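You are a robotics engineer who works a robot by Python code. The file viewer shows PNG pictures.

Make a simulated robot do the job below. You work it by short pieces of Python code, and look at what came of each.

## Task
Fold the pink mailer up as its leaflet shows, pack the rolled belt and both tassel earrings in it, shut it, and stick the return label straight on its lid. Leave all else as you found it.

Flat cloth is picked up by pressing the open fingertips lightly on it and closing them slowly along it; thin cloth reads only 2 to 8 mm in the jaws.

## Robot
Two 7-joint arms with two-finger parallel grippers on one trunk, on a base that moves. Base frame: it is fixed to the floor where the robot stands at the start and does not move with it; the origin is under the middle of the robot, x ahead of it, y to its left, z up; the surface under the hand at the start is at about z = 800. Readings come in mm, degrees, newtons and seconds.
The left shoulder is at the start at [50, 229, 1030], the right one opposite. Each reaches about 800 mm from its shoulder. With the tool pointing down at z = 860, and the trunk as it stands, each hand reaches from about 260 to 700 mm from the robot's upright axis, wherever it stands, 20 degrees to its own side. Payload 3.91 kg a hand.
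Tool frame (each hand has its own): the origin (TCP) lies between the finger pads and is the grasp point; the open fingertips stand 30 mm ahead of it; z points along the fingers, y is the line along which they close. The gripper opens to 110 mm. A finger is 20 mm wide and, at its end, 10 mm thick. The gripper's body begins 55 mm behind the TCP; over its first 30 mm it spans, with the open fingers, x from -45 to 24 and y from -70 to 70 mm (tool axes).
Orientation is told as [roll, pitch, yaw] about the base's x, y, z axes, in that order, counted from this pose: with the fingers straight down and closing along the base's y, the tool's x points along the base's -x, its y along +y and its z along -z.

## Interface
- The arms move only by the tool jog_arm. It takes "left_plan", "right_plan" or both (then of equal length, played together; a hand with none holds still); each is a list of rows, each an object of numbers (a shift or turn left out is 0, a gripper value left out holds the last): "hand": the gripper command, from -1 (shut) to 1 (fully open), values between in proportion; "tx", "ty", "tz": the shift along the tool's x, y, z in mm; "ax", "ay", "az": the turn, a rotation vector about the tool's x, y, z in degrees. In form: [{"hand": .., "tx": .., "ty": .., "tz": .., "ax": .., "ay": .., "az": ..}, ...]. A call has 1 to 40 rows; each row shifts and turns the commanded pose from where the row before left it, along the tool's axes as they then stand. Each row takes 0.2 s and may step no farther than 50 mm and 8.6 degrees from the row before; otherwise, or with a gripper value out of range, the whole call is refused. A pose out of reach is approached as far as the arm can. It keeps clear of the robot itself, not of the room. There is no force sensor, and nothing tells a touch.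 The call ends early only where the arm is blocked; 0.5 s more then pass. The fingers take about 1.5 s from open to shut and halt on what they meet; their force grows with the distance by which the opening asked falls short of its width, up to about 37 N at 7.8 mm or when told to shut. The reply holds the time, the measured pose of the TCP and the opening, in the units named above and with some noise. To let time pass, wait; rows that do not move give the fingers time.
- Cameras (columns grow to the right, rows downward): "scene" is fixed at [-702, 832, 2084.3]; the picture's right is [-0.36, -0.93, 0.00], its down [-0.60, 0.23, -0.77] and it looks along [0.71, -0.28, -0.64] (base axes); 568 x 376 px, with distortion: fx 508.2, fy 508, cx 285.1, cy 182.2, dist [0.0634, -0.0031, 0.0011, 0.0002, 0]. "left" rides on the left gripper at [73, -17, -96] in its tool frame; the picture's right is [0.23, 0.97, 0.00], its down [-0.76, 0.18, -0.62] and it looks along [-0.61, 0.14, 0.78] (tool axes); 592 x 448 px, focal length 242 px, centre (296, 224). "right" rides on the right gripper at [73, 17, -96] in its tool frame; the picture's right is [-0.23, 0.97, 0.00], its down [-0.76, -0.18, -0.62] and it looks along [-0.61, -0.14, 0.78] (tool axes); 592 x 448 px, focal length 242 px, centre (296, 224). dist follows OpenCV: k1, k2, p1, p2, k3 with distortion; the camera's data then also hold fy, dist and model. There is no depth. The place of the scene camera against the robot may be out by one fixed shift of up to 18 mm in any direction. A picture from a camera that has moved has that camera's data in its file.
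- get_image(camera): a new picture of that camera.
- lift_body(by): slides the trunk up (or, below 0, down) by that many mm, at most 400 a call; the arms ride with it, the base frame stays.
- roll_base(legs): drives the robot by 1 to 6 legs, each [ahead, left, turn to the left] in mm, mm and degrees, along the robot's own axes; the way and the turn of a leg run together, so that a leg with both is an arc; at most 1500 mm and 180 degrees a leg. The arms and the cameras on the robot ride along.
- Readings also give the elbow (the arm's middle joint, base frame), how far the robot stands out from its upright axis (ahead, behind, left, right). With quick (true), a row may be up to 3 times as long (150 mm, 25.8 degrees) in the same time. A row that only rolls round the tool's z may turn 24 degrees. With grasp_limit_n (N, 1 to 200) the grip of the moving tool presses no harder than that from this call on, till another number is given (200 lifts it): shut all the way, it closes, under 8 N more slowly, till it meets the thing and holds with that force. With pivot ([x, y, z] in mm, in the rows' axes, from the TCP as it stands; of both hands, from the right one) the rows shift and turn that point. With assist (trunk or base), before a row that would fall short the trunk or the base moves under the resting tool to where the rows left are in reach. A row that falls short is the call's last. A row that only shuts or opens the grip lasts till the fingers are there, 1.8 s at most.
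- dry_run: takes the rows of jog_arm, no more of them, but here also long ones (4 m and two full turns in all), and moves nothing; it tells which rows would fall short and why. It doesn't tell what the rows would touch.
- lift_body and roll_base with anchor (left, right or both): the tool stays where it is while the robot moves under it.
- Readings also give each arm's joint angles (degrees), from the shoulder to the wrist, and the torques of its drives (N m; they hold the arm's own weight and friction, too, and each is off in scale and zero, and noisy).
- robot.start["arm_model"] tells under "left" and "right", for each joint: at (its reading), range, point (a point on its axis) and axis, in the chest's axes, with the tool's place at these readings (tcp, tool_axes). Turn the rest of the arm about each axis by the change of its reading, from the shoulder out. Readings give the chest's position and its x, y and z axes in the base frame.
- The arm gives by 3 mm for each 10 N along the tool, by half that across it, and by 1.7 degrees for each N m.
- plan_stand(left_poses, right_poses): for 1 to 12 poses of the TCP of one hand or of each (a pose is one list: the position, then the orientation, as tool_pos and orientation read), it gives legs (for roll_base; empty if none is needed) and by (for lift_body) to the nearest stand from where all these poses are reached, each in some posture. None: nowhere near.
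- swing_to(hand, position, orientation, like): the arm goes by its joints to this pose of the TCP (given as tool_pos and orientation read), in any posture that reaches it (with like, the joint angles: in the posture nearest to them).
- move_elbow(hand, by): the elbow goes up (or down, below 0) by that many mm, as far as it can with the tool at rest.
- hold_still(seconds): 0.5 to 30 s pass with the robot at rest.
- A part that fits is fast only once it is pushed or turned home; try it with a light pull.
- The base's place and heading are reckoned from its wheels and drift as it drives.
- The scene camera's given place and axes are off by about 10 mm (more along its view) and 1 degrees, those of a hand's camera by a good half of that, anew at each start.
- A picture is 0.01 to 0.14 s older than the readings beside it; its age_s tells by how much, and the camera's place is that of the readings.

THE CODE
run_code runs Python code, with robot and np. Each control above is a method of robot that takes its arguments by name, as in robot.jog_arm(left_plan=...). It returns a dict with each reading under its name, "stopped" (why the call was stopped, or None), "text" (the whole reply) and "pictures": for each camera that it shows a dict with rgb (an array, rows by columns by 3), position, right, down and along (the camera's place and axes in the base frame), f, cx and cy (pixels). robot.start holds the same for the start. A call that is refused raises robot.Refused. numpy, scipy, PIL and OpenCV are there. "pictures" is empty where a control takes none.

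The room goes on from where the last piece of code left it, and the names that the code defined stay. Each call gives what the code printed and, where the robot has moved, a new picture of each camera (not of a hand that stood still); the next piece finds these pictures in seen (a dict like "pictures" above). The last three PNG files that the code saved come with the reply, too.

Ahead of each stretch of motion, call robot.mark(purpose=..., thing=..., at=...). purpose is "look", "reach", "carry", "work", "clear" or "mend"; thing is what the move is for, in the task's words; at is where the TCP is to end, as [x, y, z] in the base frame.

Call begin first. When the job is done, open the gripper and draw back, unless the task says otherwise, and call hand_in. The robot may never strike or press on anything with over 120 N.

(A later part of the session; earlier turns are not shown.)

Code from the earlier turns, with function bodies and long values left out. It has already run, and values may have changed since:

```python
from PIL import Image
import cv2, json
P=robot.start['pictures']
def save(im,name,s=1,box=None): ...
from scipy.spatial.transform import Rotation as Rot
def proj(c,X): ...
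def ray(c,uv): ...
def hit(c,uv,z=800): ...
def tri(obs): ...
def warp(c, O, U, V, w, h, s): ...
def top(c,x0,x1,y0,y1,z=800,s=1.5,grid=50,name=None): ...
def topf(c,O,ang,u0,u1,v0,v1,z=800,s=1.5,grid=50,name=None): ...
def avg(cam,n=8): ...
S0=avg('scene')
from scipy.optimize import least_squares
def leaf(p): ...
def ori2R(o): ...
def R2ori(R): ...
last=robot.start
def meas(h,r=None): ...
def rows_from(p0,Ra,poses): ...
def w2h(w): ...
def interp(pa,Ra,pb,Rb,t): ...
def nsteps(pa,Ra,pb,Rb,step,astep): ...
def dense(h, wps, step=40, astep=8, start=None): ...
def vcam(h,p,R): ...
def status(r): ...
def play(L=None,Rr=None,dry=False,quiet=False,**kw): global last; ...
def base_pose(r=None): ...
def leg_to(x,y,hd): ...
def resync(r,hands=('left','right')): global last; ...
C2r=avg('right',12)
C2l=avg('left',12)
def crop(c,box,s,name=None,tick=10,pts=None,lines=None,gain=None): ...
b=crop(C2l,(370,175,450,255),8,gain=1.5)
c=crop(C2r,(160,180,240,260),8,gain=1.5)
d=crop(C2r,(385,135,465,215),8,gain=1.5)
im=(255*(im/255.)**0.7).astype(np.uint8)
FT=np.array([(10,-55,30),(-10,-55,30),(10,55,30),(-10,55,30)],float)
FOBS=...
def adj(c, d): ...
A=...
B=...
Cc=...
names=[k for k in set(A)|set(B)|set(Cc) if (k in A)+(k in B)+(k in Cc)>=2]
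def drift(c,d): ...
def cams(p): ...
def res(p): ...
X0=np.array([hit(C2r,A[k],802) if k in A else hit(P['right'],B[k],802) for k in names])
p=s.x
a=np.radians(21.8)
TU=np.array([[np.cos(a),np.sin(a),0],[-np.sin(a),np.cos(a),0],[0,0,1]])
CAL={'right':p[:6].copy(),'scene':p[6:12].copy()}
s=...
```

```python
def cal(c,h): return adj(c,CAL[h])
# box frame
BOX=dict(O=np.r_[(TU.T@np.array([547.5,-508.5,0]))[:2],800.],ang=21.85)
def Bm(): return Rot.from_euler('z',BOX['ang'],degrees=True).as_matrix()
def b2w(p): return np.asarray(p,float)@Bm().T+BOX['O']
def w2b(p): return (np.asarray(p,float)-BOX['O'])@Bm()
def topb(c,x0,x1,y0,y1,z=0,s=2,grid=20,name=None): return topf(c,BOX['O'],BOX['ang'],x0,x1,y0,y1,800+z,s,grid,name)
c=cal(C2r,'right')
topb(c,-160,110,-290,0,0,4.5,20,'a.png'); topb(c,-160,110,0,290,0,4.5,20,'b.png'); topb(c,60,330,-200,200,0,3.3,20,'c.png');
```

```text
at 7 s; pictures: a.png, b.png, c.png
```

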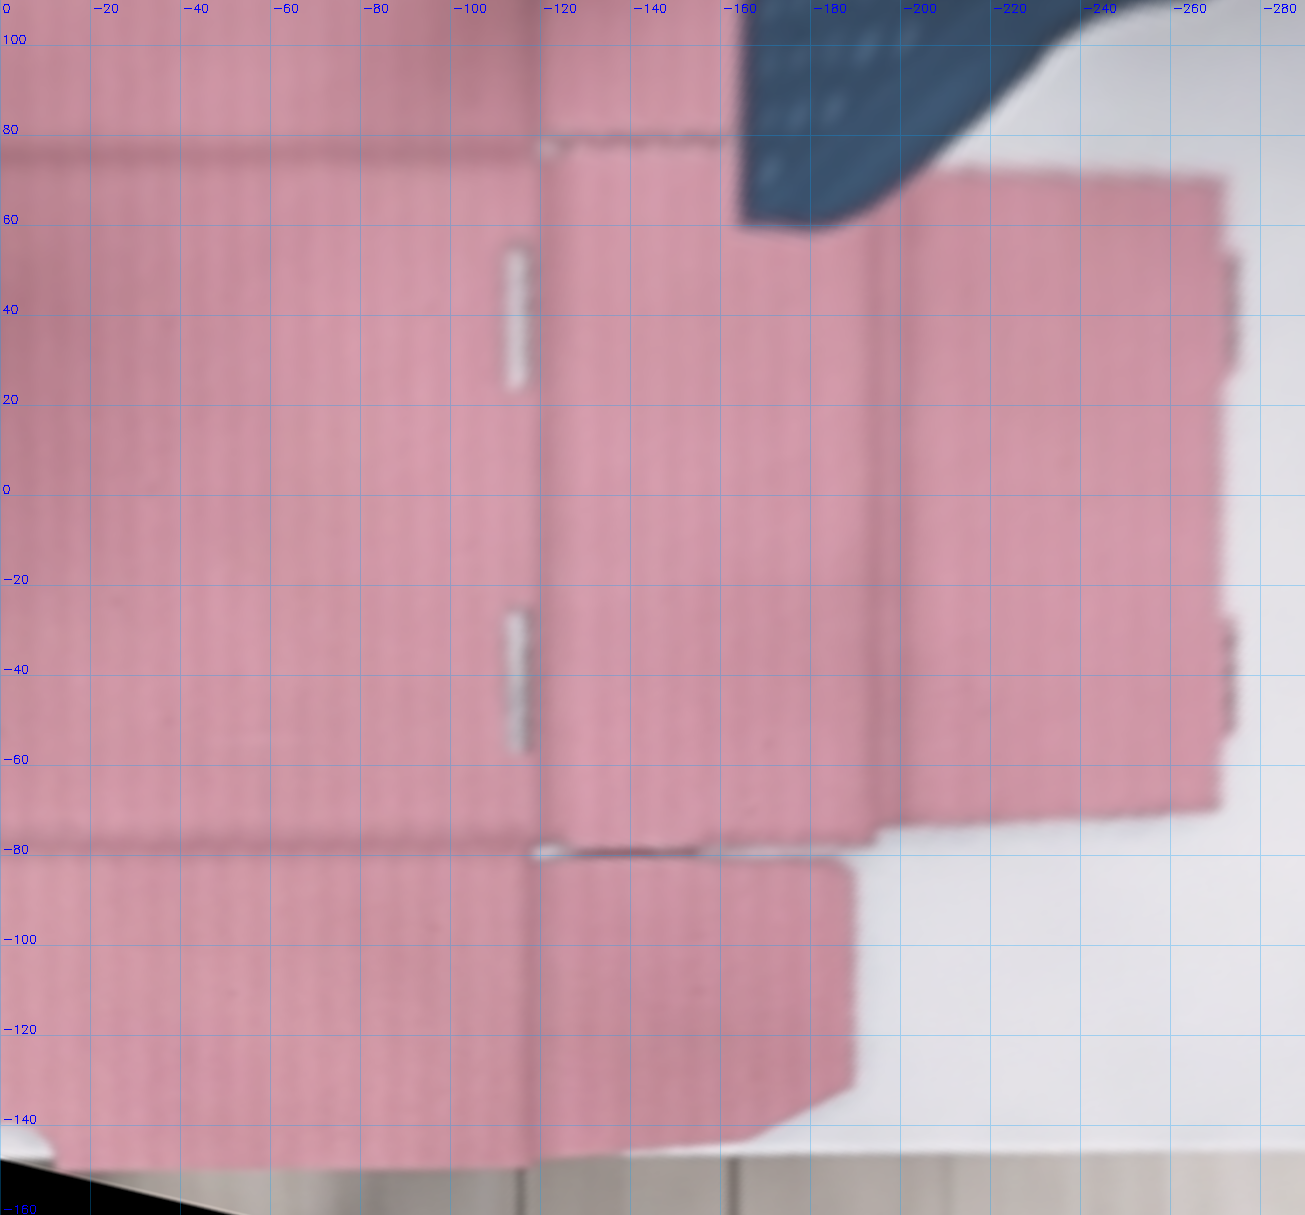

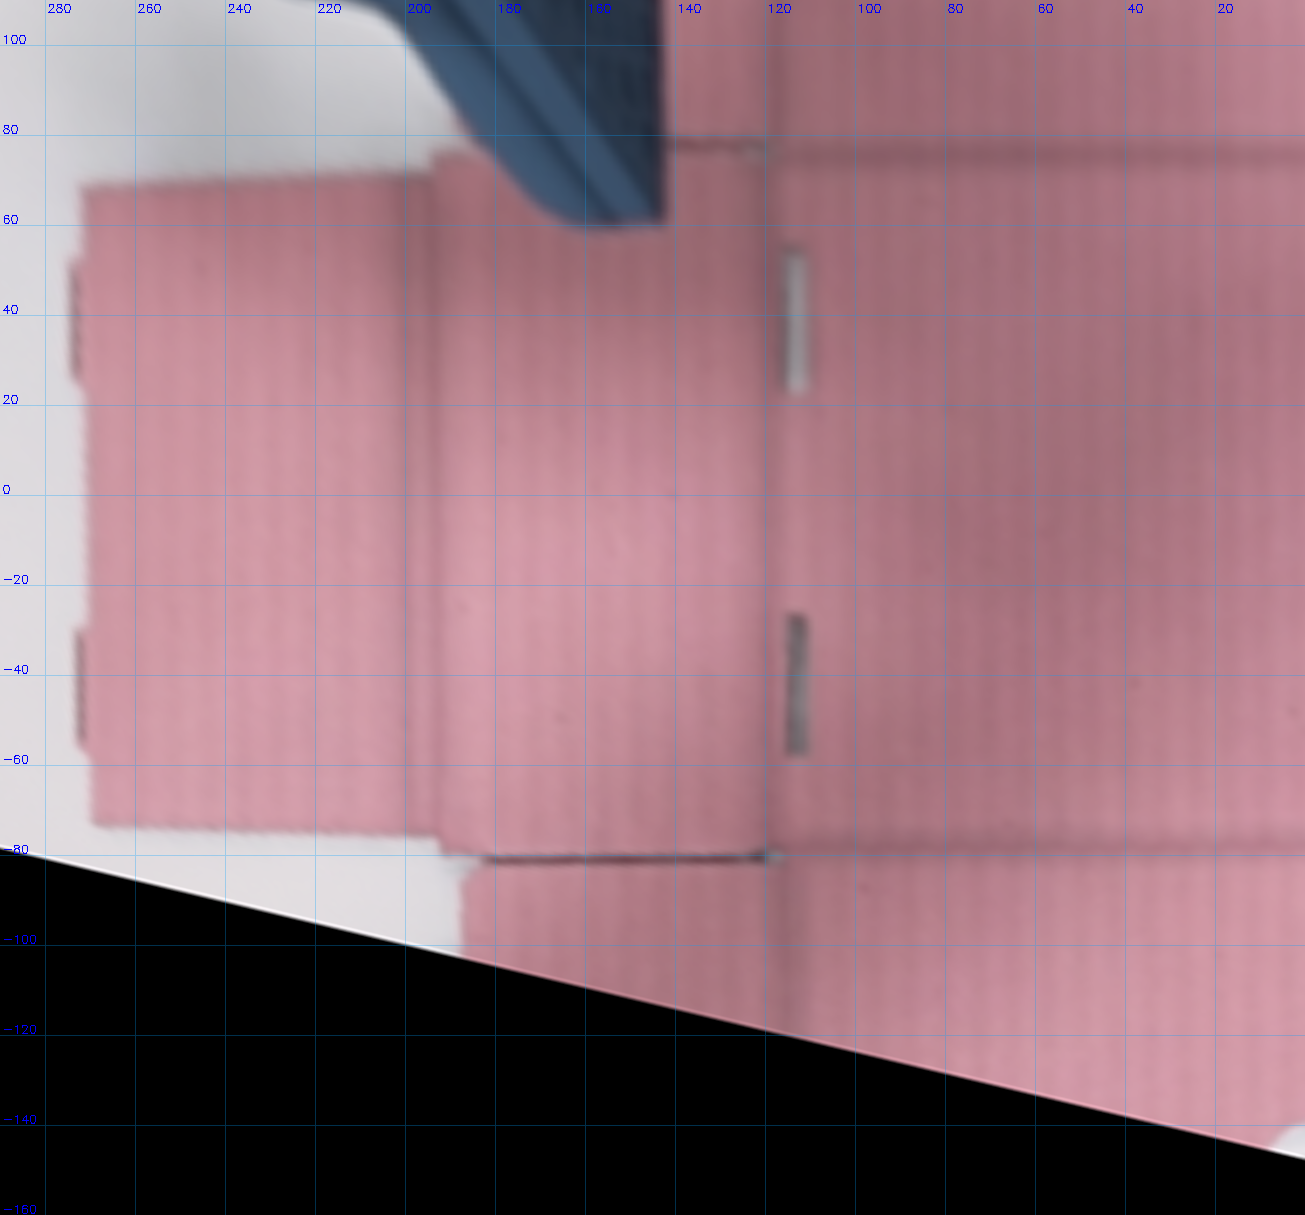

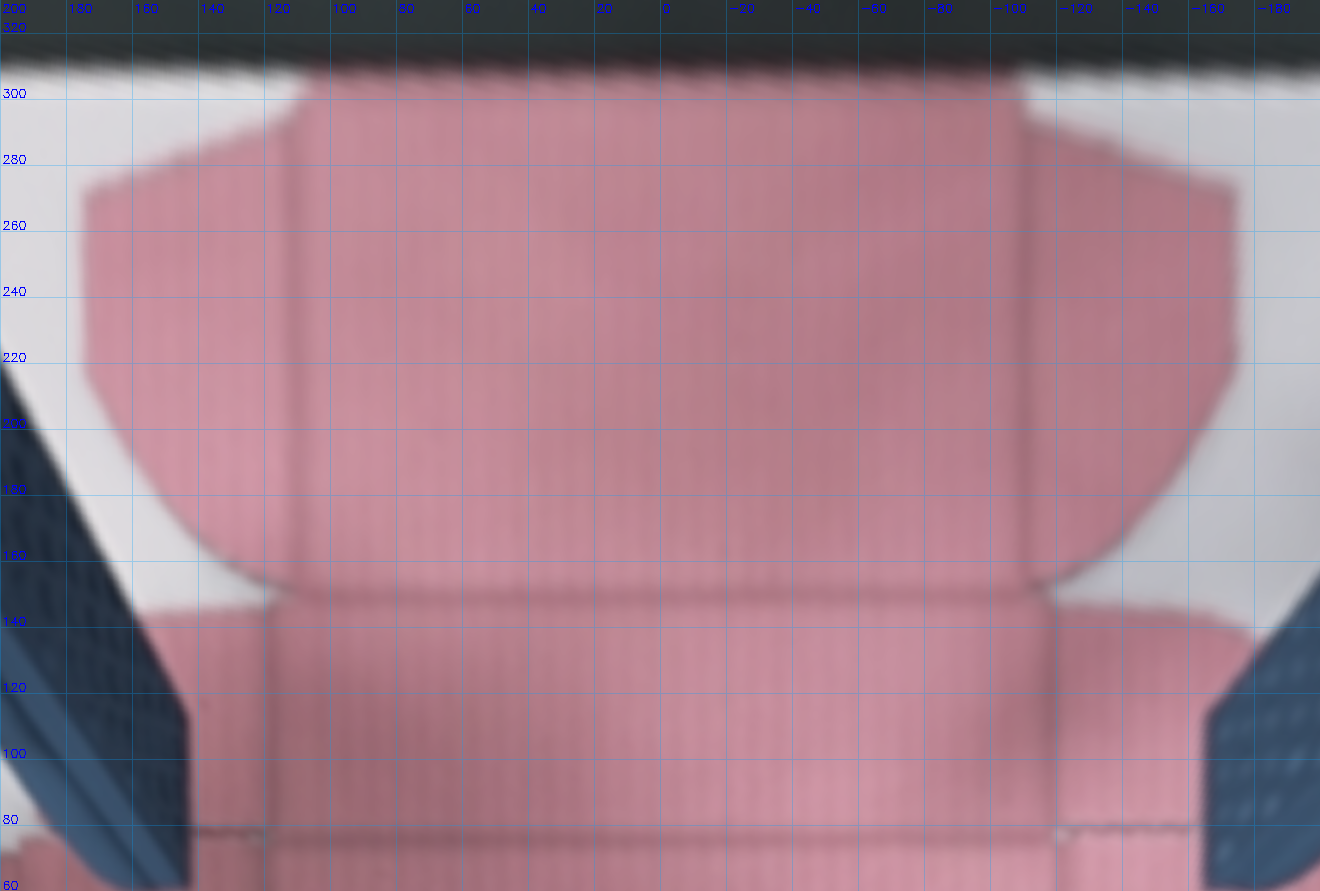

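```python
BOX['O']=b2w([-1.3,0,0]); BOX['ang']-=0.15
G=dict(D=77.,W=119.5,Hf=71.5,Hb=73.5,We=117.,E=72.,Ho=73.5,St=7.5,Hi=70.5,Wl=110.5,Ll=153.,Df=64.,Tk=67.)
ANG=dict(f=0,b=0,efL=0,efR=0,ebL=0,ebR=0,oL=0,oR=0,sL=0,sR=0,iL=0,iR=0,lid=0,dL=0,dR=0,t=0)
def child(F,o,d,ang):
    # F=(origin,a,b,n): a along hinge, b away from hinge, n inner normal ; o: 2D origin in F ; d: 2D outward dir in F
    O,a,b,n=F; O2=O+o[0]*a+o[1]*b; out=d[0]*a+d[1]*b; t=np.radians(ang)
    al=a if d[0]==0 else b
    return (O2,al,out*np.cos(t)+n*np.sin(t),n*np.cos(t)-out*np.sin(t))
def frames(A=None):
    A={**ANG,**(A or {})}; g=G; F={}
    F['base']=(np.zeros(3),np.array([0,1.,0]),np.array([1.,0,0]),np.array([0,0,1.]))
    F['f']=child(F['base'],(0,-g['D']),(0,-1),A['f']); F['b']=child(F['base'],(0,g['D']),(0,1),A['b'])
    F['lid']=child(F['b'],(0,g['Hb']),(0,1),A['lid']); F['t']=child(F['lid'],(0,g['Ll']),(0,1),A['t'])
    for s,k in((1,'L'),(-1,'R')):
        F['ef'+k]=child(F['f'],(s*g['We'],0),(s,0),A['ef'+k]); F['eb'+k]=child(F['b'],(s*g['We'],0),(s,0),A['eb'+k])
        F['o'+k]=child(F['base'],(s*g['W'],0),(s,0),A['o'+k]); F['s'+k]=child(F['o'+k],(0,g['Ho']),(0,1),A['s'+k]); F['i'+k]=child(F['s'+k],(0,g['St']),(0,1),A['i'+k])
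        F['d'+k]=child(F['lid'],(s*g['Wl'],0),(s,0),A['d'+k])
    return F
def outline(k):
    g=G; rect=lambda w,h:[(-w,0),(w,0),(w,h),(-w,h)]
    if k=='base': return [(-g['W'],-g['D']),(g['W'],-g['D']),(g['W'],g['D']),(-g['W'],g['D'])]
    if k=='f': return [(-g['We'],0),(g['We'],0),(g['We'],g['Hf']),(12,g['Hf']),(7,g['Hf']-8),(0,g['Hf']-10),(-7,g['Hf']-8),(-12,g['Hf']),(-g['We'],g['Hf'])]
    if k=='b': return rect(g['We'],g['Hb'])
    if k=='lid': return rect(g['Wl'],g['Ll'])
    if k=='t': return [(-107,0),(107,0),(106,52),(101,63),(90,g['Tk']),(-90,g['Tk']),(-101,63),(-106,52)]
    if k[0]=='e': return [(2.5,0),(69.8,0),(65.8,48),(53.8,g['E']),(6,g['E']),(2.5,68)]
    if k[0]=='o': return rect(78.5,g['Ho'])
    if k[0]=='s': return rect(73.5,g['St'])
    if k[0]=='i': h=g['Hi']; return [(-73.5,0),(73.5,0),(70.5,h),(54,h),(53,h+3.3),(28,h+3.3),(27,h),(-27,h),(-28,h+3.3),(-53,h+3.3),(-54,h),(-70.5,h)]
    if k[0]=='d': return [(1,0),(144,0),(123,64),(68,64),(42,50),(18,30),(6,14)]
def ppt(k,a,b,A=None,n=0):
    O,u,v,w=frames(A)[k]; return O+a*u+b*v+n*w
def polys(A=None):
    F=frames(A); return {k:np.array([F[k][0]+a*F[k][1]+b*F[k][2] for a,b in outline(k)]) for k in F}
def segs(c,A=None,keys=None):
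    out=[]
    for k,Pp in polys(A).items():
        if keys and k not in keys: continue
        W=b2w(Pp); 
        for i in range(len(W)):
            a,b=W[i],W[(i+1)%len(W)]; t=np.linspace(0,1,5)[:,None]; uv=proj(c,a+(b-a)*t)
            out+=[(uv[j],uv[j+1]) for j in range(4)]
    return out
def ov(c,h,name,A=None,box=None,s=2.3,keys=None,pts=None,gain=None):
    c=cal(c,h); H,W=c['rgb'].shape[:2]
    return crop(c,box or (0,0,W,H if h=='scene' else 320),s,name,tick=20 if s<4 else 10,lines=segs(c,A,keys),pts=None if pts is None else proj(c,b2w(pts)),gain=gain)
def RB(roll=0,pitch=0,yaw=0): return Bm()@ori2R([roll,pitch,yaw])
def at(pb,R,off=(0,0,30)): return b2w(pb)-R@np.array(off,float)   # TCP so that tool point off sits at box point pb
def tipb(h,off=(0,0,30),r=None):
    p,R=meas(h,r); return w2b(p+R@np.array(off,float))
ov(C2r,'right','a.png')
Rr=dense('right',[(at([25,-45,45],RB()),RB(),None)],step=30)
RLf=RB(0,-40,0); EO=(-10,0,30)
L=dense('left',[(at([-205,65,70],RLf,EO),RLf,40)],step=35)
play(L,Rr,dry=True)
arc=[(at([-35-77-56*np.cos(t),65,56*np.sin(t)],RLf,EO),RLf,None) for t in np.radians([-20,0,30,60,90,125])]
play(L+dense('left',[(at([-200,65,-20],RLf,EO),RLf)]+arc,start=L[-1][:2]),dry=True)
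print(tipb('left'),tipb('right'))
```

```text
left left hand would fall short: row 4, 5, 6, 7, 8, 9, 10, 11 (row 4: joint 4 at its end (1 is at the shoulder); short by 8.0 mm and 0.0 degrees; the last pose is in reach with the trunk moved by 200.0 mm; with assist the robot looks for a place from which the rows are in reach)
right every row is in reach
left left hand would fall short: row 4, 5, 6, 7, 8, 9, 10, 11, 12, 13, 14 (row 4: joint 4 at its end (1 is at the shoulder); short by 8.0 mm and 0.0 degrees; another posture of the arm reaches the last pose; with assist the robot looks for a place from which the rows are in reach)
[-54.31870413 343.3157888  270.95643258] [-45.51604384  10.73673128 223.80004569]
at 7 s; pictures: scene, a.png
```

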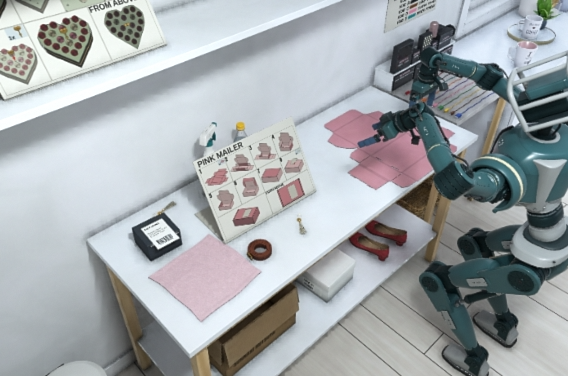

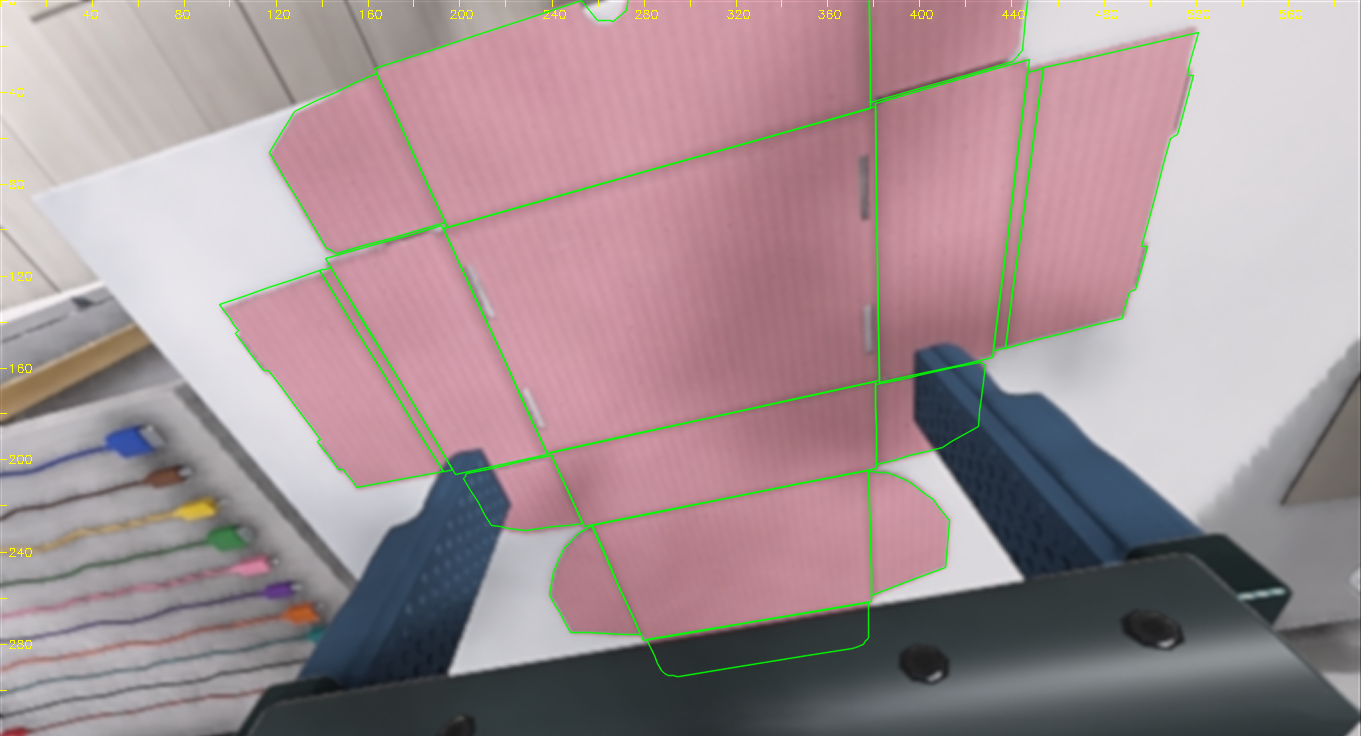

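```python
AM={h:{k:np.array(v) for k,v in robot.start['arm_model'][h].items()} for h in('left','right')}
def fk(h,q,full=False):
    m=AM[h]; R=np.eye(3); t=np.zeros(3); pts=[]; axs=[]
    for i in range(7):
        ax=m['axis'][i]/np.linalg.norm(m['axis'][i]); pts.append(R@m['point'][i]+t); axs.append(R@ax)
        Ri=Rot.from_rotvec(ax*np.radians(q[i]-m['at'][i])).as_matrix(); ti=m['point'][i]-Ri@m['point'][i]
        t=R@ti+t; R=R@Ri
    p=R@m['tcp']+t; Rt=R@m['tool_axes'].T
    return (p,Rt,np.array(pts),np.array(axs)) if full else (p,Rt)
def chest(r=None,dz=0,dx=0,dy=0):
    r=r or last; C=np.array(r['chest axes']).T; return np.array(r['chest position'])+C@np.array([dx,dy,dz]),C
def ik(h,p,R,q0,ch=None,it=60):
    o,C=ch or chest(); pt=C.T@(np.array(p)-o); Rt=C.T@R; q=np.array(q0,float); rg=AM[h]['range']; mid=rg.mean(1); hw=(rg[:,1]-rg[:,0])/2
    for i in range(it):
        pp,RR,pts,axs=fk(h,q,True); e=np.r_[pt-pp,200*Rot.from_matrix(Rt@RR.T).as_rotvec()]
        J=np.vstack([np.cross(axs,pp-pts).T,200*axs.T]); Ji=J.T@np.linalg.inv(J@J.T+25*np.eye(6))
        x=(q-mid)/hw; g=-0.15*x**7*(i<it-8)
        dq=Ji@e+(np.eye(7)-Ji@J)@g; dq*=min(1,0.25/np.abs(dq).max())
        q=np.clip(q+np.degrees(dq),rg[:,0],rg[:,1])
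        if i>6 and np.abs(dq).max()<2e-3: break
    pp,RR,pts,axs=fk(h,q,True)
    return q,np.linalg.norm(pt-pp)+200*Rot.from_matrix(Rt@RR.T).magnitude(),w2b(C@pts[3]+o)
def trace(h,poses,q0=None,ch=None,every=1):
    q=np.array(q0 if q0 is not None else last[h+'_joint angles'])
    for i,w in enumerate(poses):
        q,e,el=ik(h,w[0],w[1],q,ch)
        if i%every==0 or i==len(poses)-1: print(i,q.round().astype(int),'err %.1f'%e,'elbow',el.round())
    return q
for h in AM:
    p,R=fk(h,last[h+'_joint angles']); o,C=chest(); print(C@p+o-meas(h)[0],np.degrees(Rot.from_matrix(C@R@meas(h)[1].T).as_rotvec()).round(2))
print('robot axis in box frame',w2b(chest()[0]))
for dz in (0,100):
  for pit,yaw in((-40,0),(-35,-30),(-30,0)):
    print('dz',dz,pit,yaw); RLf=RB(0,pit,yaw)
    W=[(at([-205,65,70],RLf,EO),RLf),(at([-200,65,-20],RLf,EO),RLf)]+[(at([-35-77-56*np.cos(t),65,56*np.sin(t)],RLf,EO),RLf,None) for t in np.radians([-20,60,125])]
    trace('left',W,ch=chest(dz=dz))
```

```text
[-0.01281827  1.33471462  0.60155691] [ 0.08 -0.07 -0.01]
[0.03558958 1.46229387 0.54967714] [ 0.07  0.04 -0.03]
robot axis in box frame [-504.4632375   -10.09691159  230.4       ]
dz 0 -40 0
0 [-66 147  78 144  67 -98 136] err 197.1 elbow [-207.  373.  337.]
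1 [-66 147  57 144  44 -99 148] err 298.8 elbow [-206.  375.  330.]
2 [-66 147  56 144  42 -92 141] err 222.7 elbow [-206.  375.  330.]
3 [-66 147  69 144  56 -89 126] err 104.1 elbow [-207.  374.  334.]
4 [-66 147  66 135  55 -80 116] err 74.0 elbow [-206.  374.  333.]
dz 0 -35 -30
0 [-47 141  59 144  62 -59  99] err 154.3 elbow [-265.  400.  396.]
1 [-66 147  46 144  30 -67 111] err 139.8 elbow [-206.  377.  327.]
2 [-66 147  46 144  33 -60 105] err 56.8 elbow [-206.  377.  327.]
3 [-54 143  53 144  55 -53  92] err 20.8 elbow [-241.  392.  374.]
4 [-55 144  51 134  59 -46  81] err 0.0 elbow [-237.  390.  370.]
dz 0 -30 0
0 [-63 147  79 144  78 -86 127] err 116.7 elbow [-214.  373.  351.]
1 [-66 147  61 144  54 -85 137] err 197.6 elbow [-206.  375.  331.]
2 [-66 147  60 144  54 -80 130] err 135.2 elbow [-206.  375.  331.]
3 [-66 147  72 140  69 -81 116] err 58.6 elbow [-207.  373.  335.]
4 [-66 147  68 129  69 -75 105] err 50.0 elbow [-207.  374.  333.]
dz 100 -40 0
0 [ -66  147   55  144   42 -101  151] err 324.2 elbow [-206.  376.  429.]
1 [ -66  147   40  144   24 -112  163] err 469.7 elbow [-206.  378.  425.]
2 [-66 147  42 144  23 -99 154] err 364.0 elbow [-206.  378.  425.]
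3 [-66 147  51 143  36 -88 141] err 218.6 elbow [-206.  376.  428.]
4 [-66 147  50 133  37 -77 131] err 186.8 elbow [-206.  376.  428.]
dz 100 -35 -30
0 [-66 147  44 144  26 -68 113] err 159.6 elbow [-206.  378.  426.]
1 [-66 147  32 144   6 -72 124] err 248.5 elbow [-207.  380.  423.]
2 [-66 147  33 141   9 -63 121] err 193.3 elbow [-207.  380.  423.]
3 [-66 147  41 141  26 -56 108] err 59.5 elbow [-206.  378.  425.]
4 [-66 147  42 130  33 -45  99] err 49.6 elbow [-206.  378.  425.]
dz 100 -30 0
0 [-66 147  59 144  52 -85 140] err 218.3 elbow [-206.  375.  430.]
1 [-66 147  45 144  32 -87 151] err 321.0 elbow [-206.  378.  426.]
2 [-66 147  45 140  34 -79 144] err 269.0 elbow [-206.  377.  426.]
3 [-66 147  54 139  48 -75 130] err 159.4 elbow [-206.  376.  429.]
4 [-66 147  53 128  51 -67 119] err 146.0 elbow [-206.  376.  429.]
at 7 s; pictures: none, as the robot has not moved
```

```python
rng=np.random.default_rng(0)
def margin(h,q): rg=AM[h]['range']; return np.minimum(q-rg[:,0],rg[:,1]-q).min()
def ikall(h,p,R,ch=None,n=14,show=3):
    out=[]
    for i in range(n):
        rg=AM[h]['range']; q0=rg[:,0]+(rg[:,1]-rg[:,0])*rng.uniform(.15,.85,7)
        q,e,el=ik(h,p,R,q0,ch,80)
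        if e<1.5: out.append((margin(h,q),q,el))
    out.sort(key=lambda t:-t[0]); seen_=[]
    for m,q,el in out:
        if all(np.abs(q-s).max()>40 for s in seen_):
            seen_.append(q)
            if len(seen_)<=show: print('   m%.0f'%m,q.round().astype(int),el.round())
    if not out: print('   none')
    return seen_
for dz in (0,120):
    ch=chest(dz=dz); print('DZ',dz)
    RLf=RB(0,-35,-30)
    print(' L under front'); ikall('left',at([-185,65,-20],RLf,EO),RLf,ch)
    print(' L back ear'); ikall('left',at([85,150,0],RB()),RB(),ch)
    print(' L side'); ikall('left',at([-25,230,0],RB()),RB(),ch)
    print(' R hold'); ikall('right',at([0,-45,0],RB()),RB(),ch)
    print(' R side'); ikall('right',at([-25,-230,0],RB()),RB(),ch)
```

```text
DZ 0
 L under front
   none
 L back ear
   m30 [  95   22 -103   61  -80   83 -142] [-162.  318.  254.]
   m23 [ 86  22 -83  61  84 -92  38] [-163.  320.  210.]
   m2 [  65   11  -38   61   42 -113   28] [-171.  269.  116.]
 L side
   m32 [  97   49 -101   98   94  -83   48] [-238.  440.  254.]
   m6 [-59 141  43  98 113 -63  43] [-235.  403.  348.]
 R hold
   m32 [  95   16  -99   80  -84   83 -116] [-150. -303.  254.]
   m29 [ 92  16 -94  80  92 -86  64] [-150. -305.  238.]
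 R side
   m29 [  93   47  -95   99  -89   86 -129] [-227. -452.  239.]
   m28 [ 91  47 -94  99  90 -87  51] [-227. -452.  234.]
   m4 [-60 143  45  99 112 -63  47] [-225. -414.  348.]
DZ 120
 L under front
   m8 [-12  26 -38 136   3 -77  17] [-498.  343.   69.]
 L back ear
   m38 [ 78  19 -94  55  86 -77  36] [-163.  305.  289.]
   m28 [  81   19 -100   55  -90   75 -144] [-161.  303.  300.]
   m19 [ 59  13 -49  55  46 -96  28] [-187.  276.  204.]
 L side
   m39 [ 77  46 -96  93  80 -76  48] [-235.  431.  297.]
   m38 [  75   47  -92   93 -101   77 -133] [-237.  431.  289.]
 R hold
   m37 [ 79  14 -99  74  83 -77  62] [-153. -293.  292.]
   m36 [  77   14  -95   74 -100   79 -118] [-156. -295.  281.]
   m14 [  53    8  -56   74   47 -101   51] [-199. -266.  174.]
 R side
   m43 [  82   44 -102   93  -97   72 -129] [-219. -440.  313.]
   m41 [  80   44 -100   93   82  -74   51] [-221. -440.  308.]
at 7 s; pictures: none, as the robot has not moved
```

```python
robot.mark(purpose='reach',thing='pink mailer',at=list(at([20,-45,50],RB())))
r=robot.lift_body(by=120,anchor='both'); resync(r); status(r)
Rr=dense('right',[(at([20,-45,50],RB()),RB(),None)],step=35)
r=play(None,Rr)
C3r=avg('right',8); C3l=avg('left',4)
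ov(C3r,'right','a.png')
RLf=RB(0,-25,0)
W=[(at([-195,65,80],RLf,EO),RLf),(at([-190,65,-27],RLf,EO),RLf)]+[(at([-25-77-58*np.cos(t),65,58*np.sin(t)],RLf,EO),RLf,None) for t in np.radians([-25,60,125])]
qs=ikall('left',*W[0][:2])
trace('left',W,q0=[60,50,-90,120,80,-80,40])
```

```text
left pos [ 501.6   15.5 1089.8] ori [0.1, -49.6, 38.0] w 110.1 | err [0. 0. 0.] [0. 0. 0.] q [-5, 114, 12, 137, 60, -62, 83]
right pos [ 650.  -275.2 1052.6] ori [-0.1, 0.0, 22.0] w 109.9 | err [0. 0. 0.] [0. 0. 0.] q [93, 8, -77, 81, -89, 104, -106]
t 9.1 stopped None chest [232.5, -466.6, 1147.5]
left pos [ 501.9   15.6 1090.5] ori [0.1, -49.6, 38.0] w 110.1 | err [0.3 0.1 0.7] [0. 0. 0.] q [-5, 114, 12, 137, 59, -62, 83]
right pos [ 730.2 -305.4  878.9] ori [-0.1, 0.0, 22.0] w 109.9 | err [-1.  -1.7 -1.1] [-0.1 -0.   0.3] q [80, 13, -89, 72, -99, 86, -121]
t 10.8 stopped None chest [231.9, -467.0, 1148.4]
   m1 [  95   22 -114  143 -126   87  -54] [-162.  318.  367.]
   m1 [ -14  -20  -38  143  -40 -113    5] [-509.  102.   65.]
0 [  88   25 -108  143   52  -93  121] err 0.0 elbow [-167.  330.  330.]
1 [  61   29 -108  132   26  -93  108] err 0.0 elbow [-215.  353.  207.]
2 [  63   30 -104  127   29  -89  103] err 0.0 elbow [-213.  359.  216.]
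3 [  76   31 -100  131   45  -91  103] err 0.0 elbow [-189.  361.  278.]
4 [ 78  31 -99 120  48 -83  94] err 0.0 elbow [-187.  362.  288.]
at 11 s; pictures: scene, right, a.png
```

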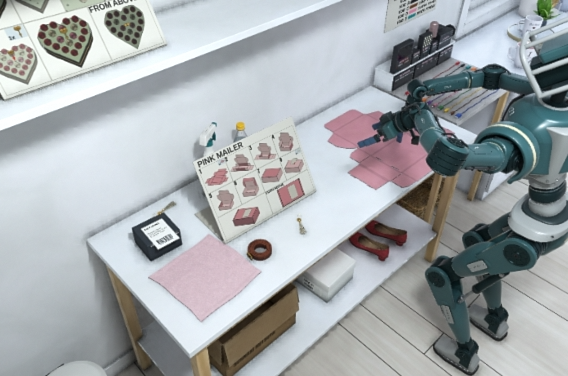

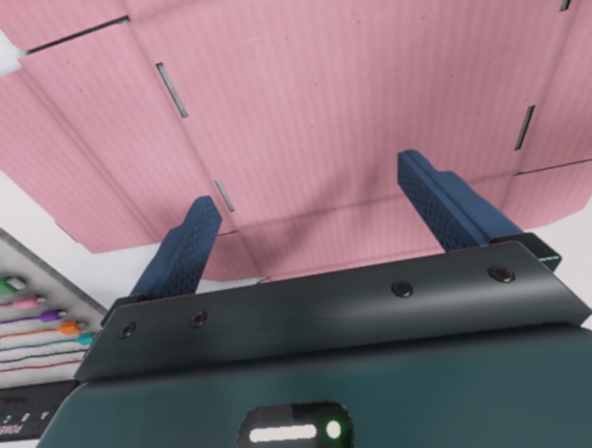

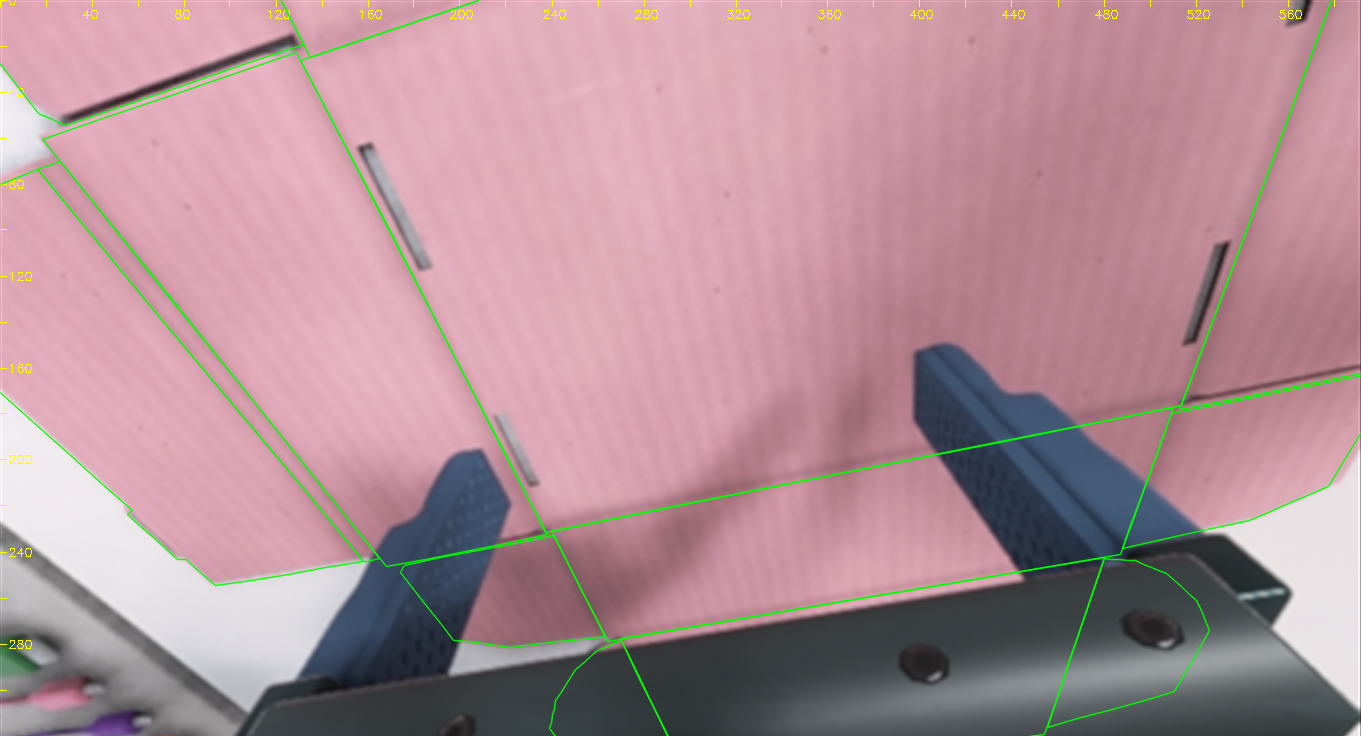

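```python
def force(h,r1,r0):
    # tip force (box frame) from change of the joint torques
    q=r1[h+'_joint angles']; pp,RR,pts,axs=fk(h,q,True); J=np.cross(axs,(pp+RR@np.array([0,0,30])-pts)/1000).T
    dt=np.array(r1[h+'_joint torques'])-np.array(r0[h+'_joint torques'])
    f=np.linalg.lstsq(J.T,dt,rcond=None)[0]; return (Bm().T@chest(r1)[1]@f).round(1),dt.round(2)
robot.mark(purpose='work',thing='pink mailer: hold the base down',at=list(at([20,-45,0],RB())))
r0=play(None,dense('right',[(at([20,-45,8],RB()),RB(),None,25)]))
r1=play(None,dense('right',[(at([20,-45,-1.5],RB()),RB(),None,4)]))
print(tipb('right',r=r0),tipb('right'),force('right',r1,r0))
```

```text
left pos [ 502.    15.6 1090.4] ori [0.1, -49.6, 37.8] w 110.1 | err [0.4 0.1 0.6] [-0.  -0.  -0.2] q [-5, 114, 12, 137, 59, -62, 83]
right pos [ 730.4 -304.   837.6] ori [-0.1, 0.0, 22.0] w 109.9 | err [-0.8 -0.3 -0.4] [-0.1 -0.   0.3] q [76, 12, -91, 69, -101, 81, -122]
t 11.6 stopped None chest [232.1, -467.0, 1148.4]
left pos [ 501.5   15.2 1091. ] ori [0.1, -49.8, 38.0] w 110.1 | err [-0.1 -0.3  1.2] [ 0.1 -0.2 -0. ] q [-5, 114, 12, 137, 59, -62, 83]
right pos [ 731.2 -304.7  833.6] ori [-0.1, -0.1, 22.0] w 109.9 | err [-0.  -1.   5.1] [-0.1 -0.1  0.3] q [76, 12, -91, 68, -101, 81, -123]
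t 12.4 stopped None chest [231.4, -467.4, 1148.6]
[ 19.14902015 -45.02463077   7.60004569] [ 19.68586253 -45.97054683   3.60009139] (array([  2.8,   3.5, -10.3]), array([-3.88, -1.2 , -1.83, -0.8 , -0.14, -0.58, -0.09]))
at 12 s; pictures: scene, right
```

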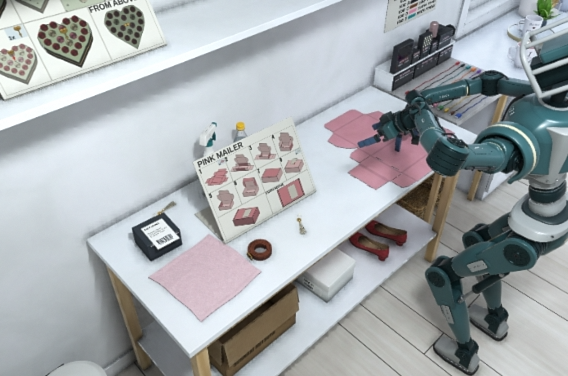

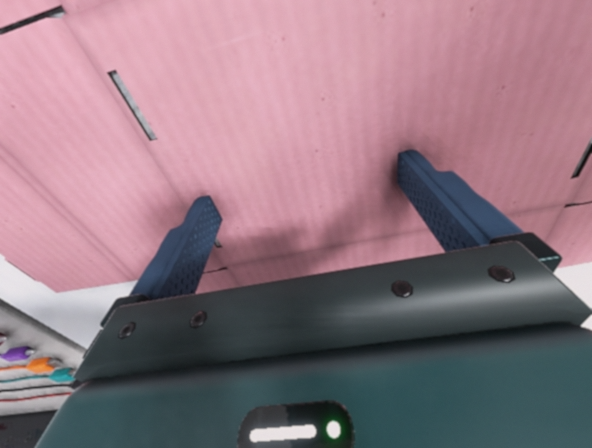

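```python
C4r=avg('right',6)
robot.mark(purpose='work',thing='pink mailer: slide its front wall over the table edge',at=list(at([-8,-45,0],RB())))
r2=play(None,dense('right',[(at([-8,-45,-0.5],RB()),RB(),None,7)]))
print(tipb('right'),force('right',r2,r0))
C5r=avg('right',6)
a=topb(cal(C4r,'right'),-100,130,-280,140,2,2.2,20); b=topb(cal(C5r,'right'),-100,130,-280,140,2,2.2,20)
Image.fromarray(np.vstack([a,b])).save('a.png')
```

```text
left pos [ 501.8   15.5 1090.6] ori [0.1, -49.8, 38.0] w 110.1 | err [0.2 0.  0.8] [ 0.1 -0.2 -0. ] q [-5, 114, 12, 137, 59, -62, 83]
right pos [ 706.7 -312.7  833.7] ori [0.1, -0.2, 22.2] w 109.9 | err [1.5 1.4 4.2] [ 0.2 -0.1  0.5] q [76, 15, -92, 77, -102, 81, -117]
t 13.9 stopped None chest [231.8, -467.1, 1148.4]
[ -5.98423426 -44.23945517   3.70022846] (array([-3.7,  0.7, -7.4]), array([-4.83, -0.59, -2.2 ,  0.69,  0.68,  0.27,  0.02]))
at 14 s; pictures: scene, right, a.png
```

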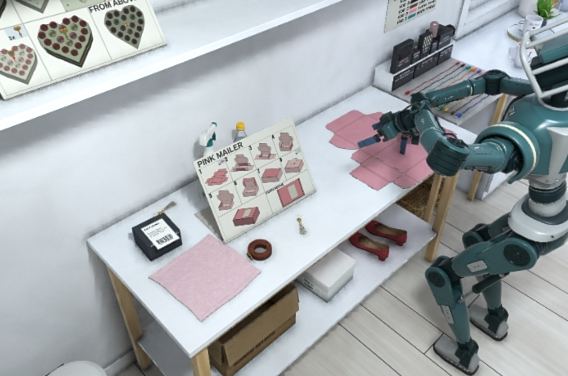

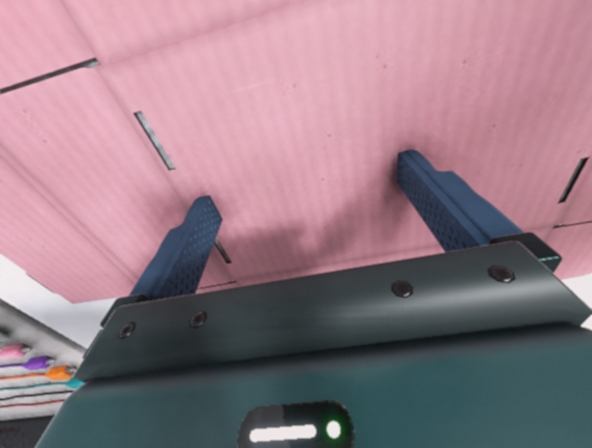

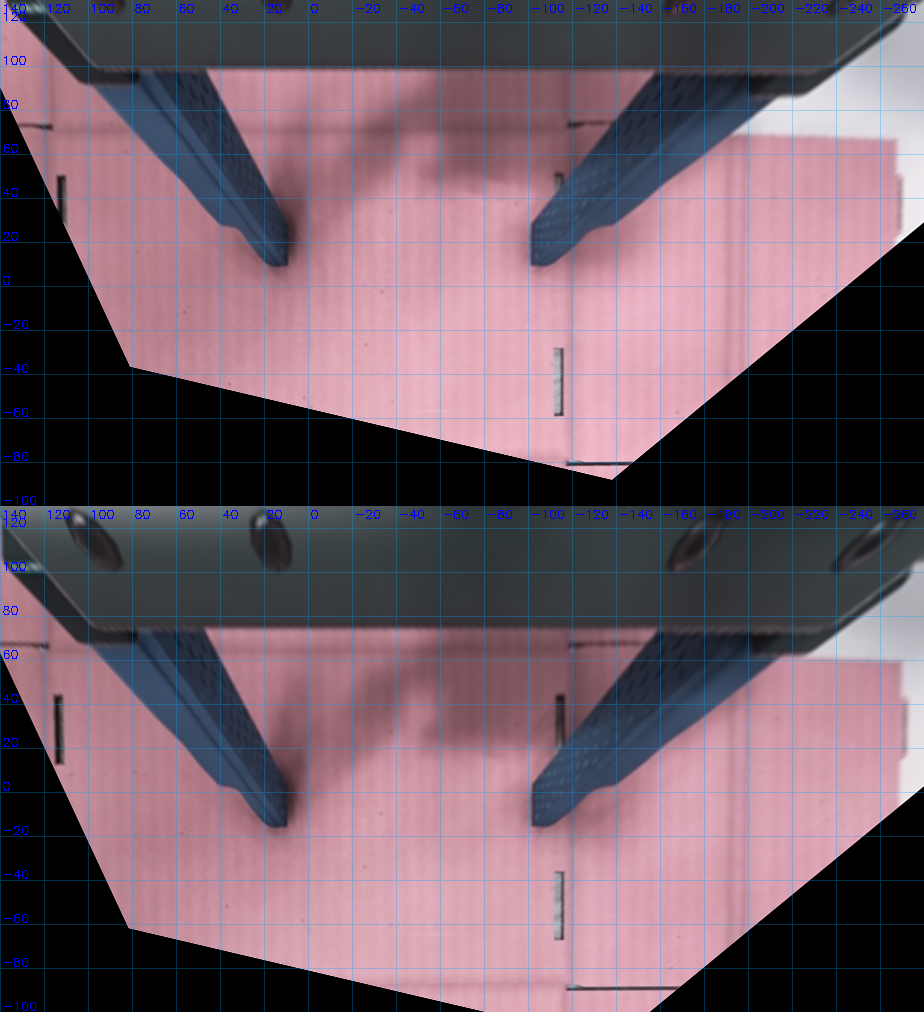

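```python
def match(c1,c2,pb,z,shift=(0,0),half=14,s=4,search=9):
    # find box point pb (as in c1) in c2; both already calibrated; returns raw pixels in both
    Xb,Yb=Bm()[:,0],Bm()[:,1]; p=b2w([pb[0],pb[1],z]); q=b2w([pb[0]+shift[0],pb[1]+shift[1],z])
    g=lambda im:cv2.GaussianBlur(im.astype(np.float32).mean(2),(0,0),s*0.8)-cv2.GaussianBlur(im.astype(np.float32).mean(2),(0,0),s*4)
    T=g(warp(c1,p-half*Xb-half*Yb,Yb,Xb,2*half,2*half,s)); H=half+search
    I=g(warp(c2,q-H*Xb-H*Yb,Yb,Xb,2*H,2*H,s))
    m=cv2.matchTemplate(I,T,cv2.TM_CCOEFF_NORMED); _,sc,_,loc=cv2.minMaxLoc(m)
    d=np.array(loc)/s-search; q2=q+Yb*d[0]+Xb*d[1]
    return proj(c1,p),proj(c2,q2),sc,d[::-1]
KP={'sRF1':(-55,-113.8),'sRF2':(-25,-113.8),'sRB1':(25,-113.8),'sRB2':(55,-113.8),'sLB1':(25,113.8),'sLB2':(55,113.8),'bFR':(-77,-119.5),'bBR':(77,-119.5),'bBL':(77,119.5),'riB':(70.5,-271),'roF':(-78,-191),'tabRB':(41,-273)}
c2=cal(C2r,'right'); OB=[]
for nm,C in(('C3',C3r),('C4',C4r)):
    for k,pb in KP.items():
        u1,u2,sc,d=match(c2,cal(C,'right'),pb,0,half=10 if k[0]=='s' else 12)
        ok=sc>0.75 and 5<u2[0]<587 and 5<u2[1]<260
        print(nm,k,u2.round(1),round(sc,2),d,ok)
        if ok: OB.append((k,C,u2,u1))
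```

```text
C3 sRF1 [176.  84.] 0.71 [9.  3.5] False
C3 sRF2 [189.8 111.8] 0.65 [-4.25  3.75] False
C3 sRB1 [228.7 190.9] 0.64 [9.   4.25] False
C3 sRB2 [236.3 207.2] 0.61 [-4.  4.] False
C3 sLB1 [525.3 109.3] 0.66 [-2.25 -3.  ] False
C3 sLB2 [512.5 147. ] 0.6 [-5.25 -3.  ] False
C3 bFR [136.4  41.7] 0.14 [ 6.75 -1.25] False
C3 bBR [237.4 227.9] 0.67 [-3.75  1.75] False
C3 bBL [515.8 172.2] 0.78 [-3.5   0.75] True
C3 riB [ 91.3 251.9] 0.97 [-3.75  0.75] True
C3 roF [24.8 42.9] 0.36 [-6.25  9.  ] False
C3 tabRB [ 65.  230.2] 0.94 [-4.25  0.75] True
C4 sRF1 [118.6  68.9] 0.71 [-3.75  2.5 ] False
C4 sRF2 [157.6 133.6] 0.64 [-4.75  2.75] False
C4 sRB1 [220.6 223.3] 0.18 [8. 9.] False
C4 sRB2 [224.8 244.3] 0.61 [-3.25  3.75] False
C4 sLB1 [588.3 140.7] 0.47 [ 3.5  -2.25] False
C4 sLB2 [565.8 178.1] 0.46 [-3.5  -3.75] False
C4 bFR [ 66.6 -15. ] 0.33 [-9.   7.5] False
C4 bBR [227.4 264.5] 0.55 [-4.5  2.5] False
C4 bBL [564.3 204. ] 0.55 [-4.  -1.5] False
C4 riB [ 54.6 290.5] 0.97 [-4.25  1.  ] False
C4 roF [-34.7  85.8] 0.06 [9. 9.] False
C4 tabRB [ 31.9 276.1] 0.71 [5.25 1.75] False
at 14 s; pictures: none, as the robot has not moved
```

```python
crop(C3r,(0,0,260,270),4.5,'a.png',gain=1.5); crop(C3r,(470,0,592,240),4.5,'b.png',gain=1.5)
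a=crop(C5r,(0,40,260,310),4,gain=1.5); b=crop(C5r,(520,40,592,310),4,gain=1.5); Image.fromarray(np.hstack([a,b])).save('c.png')
```

```text
at 14 s; pictures: a.png, b.png, c.png
```

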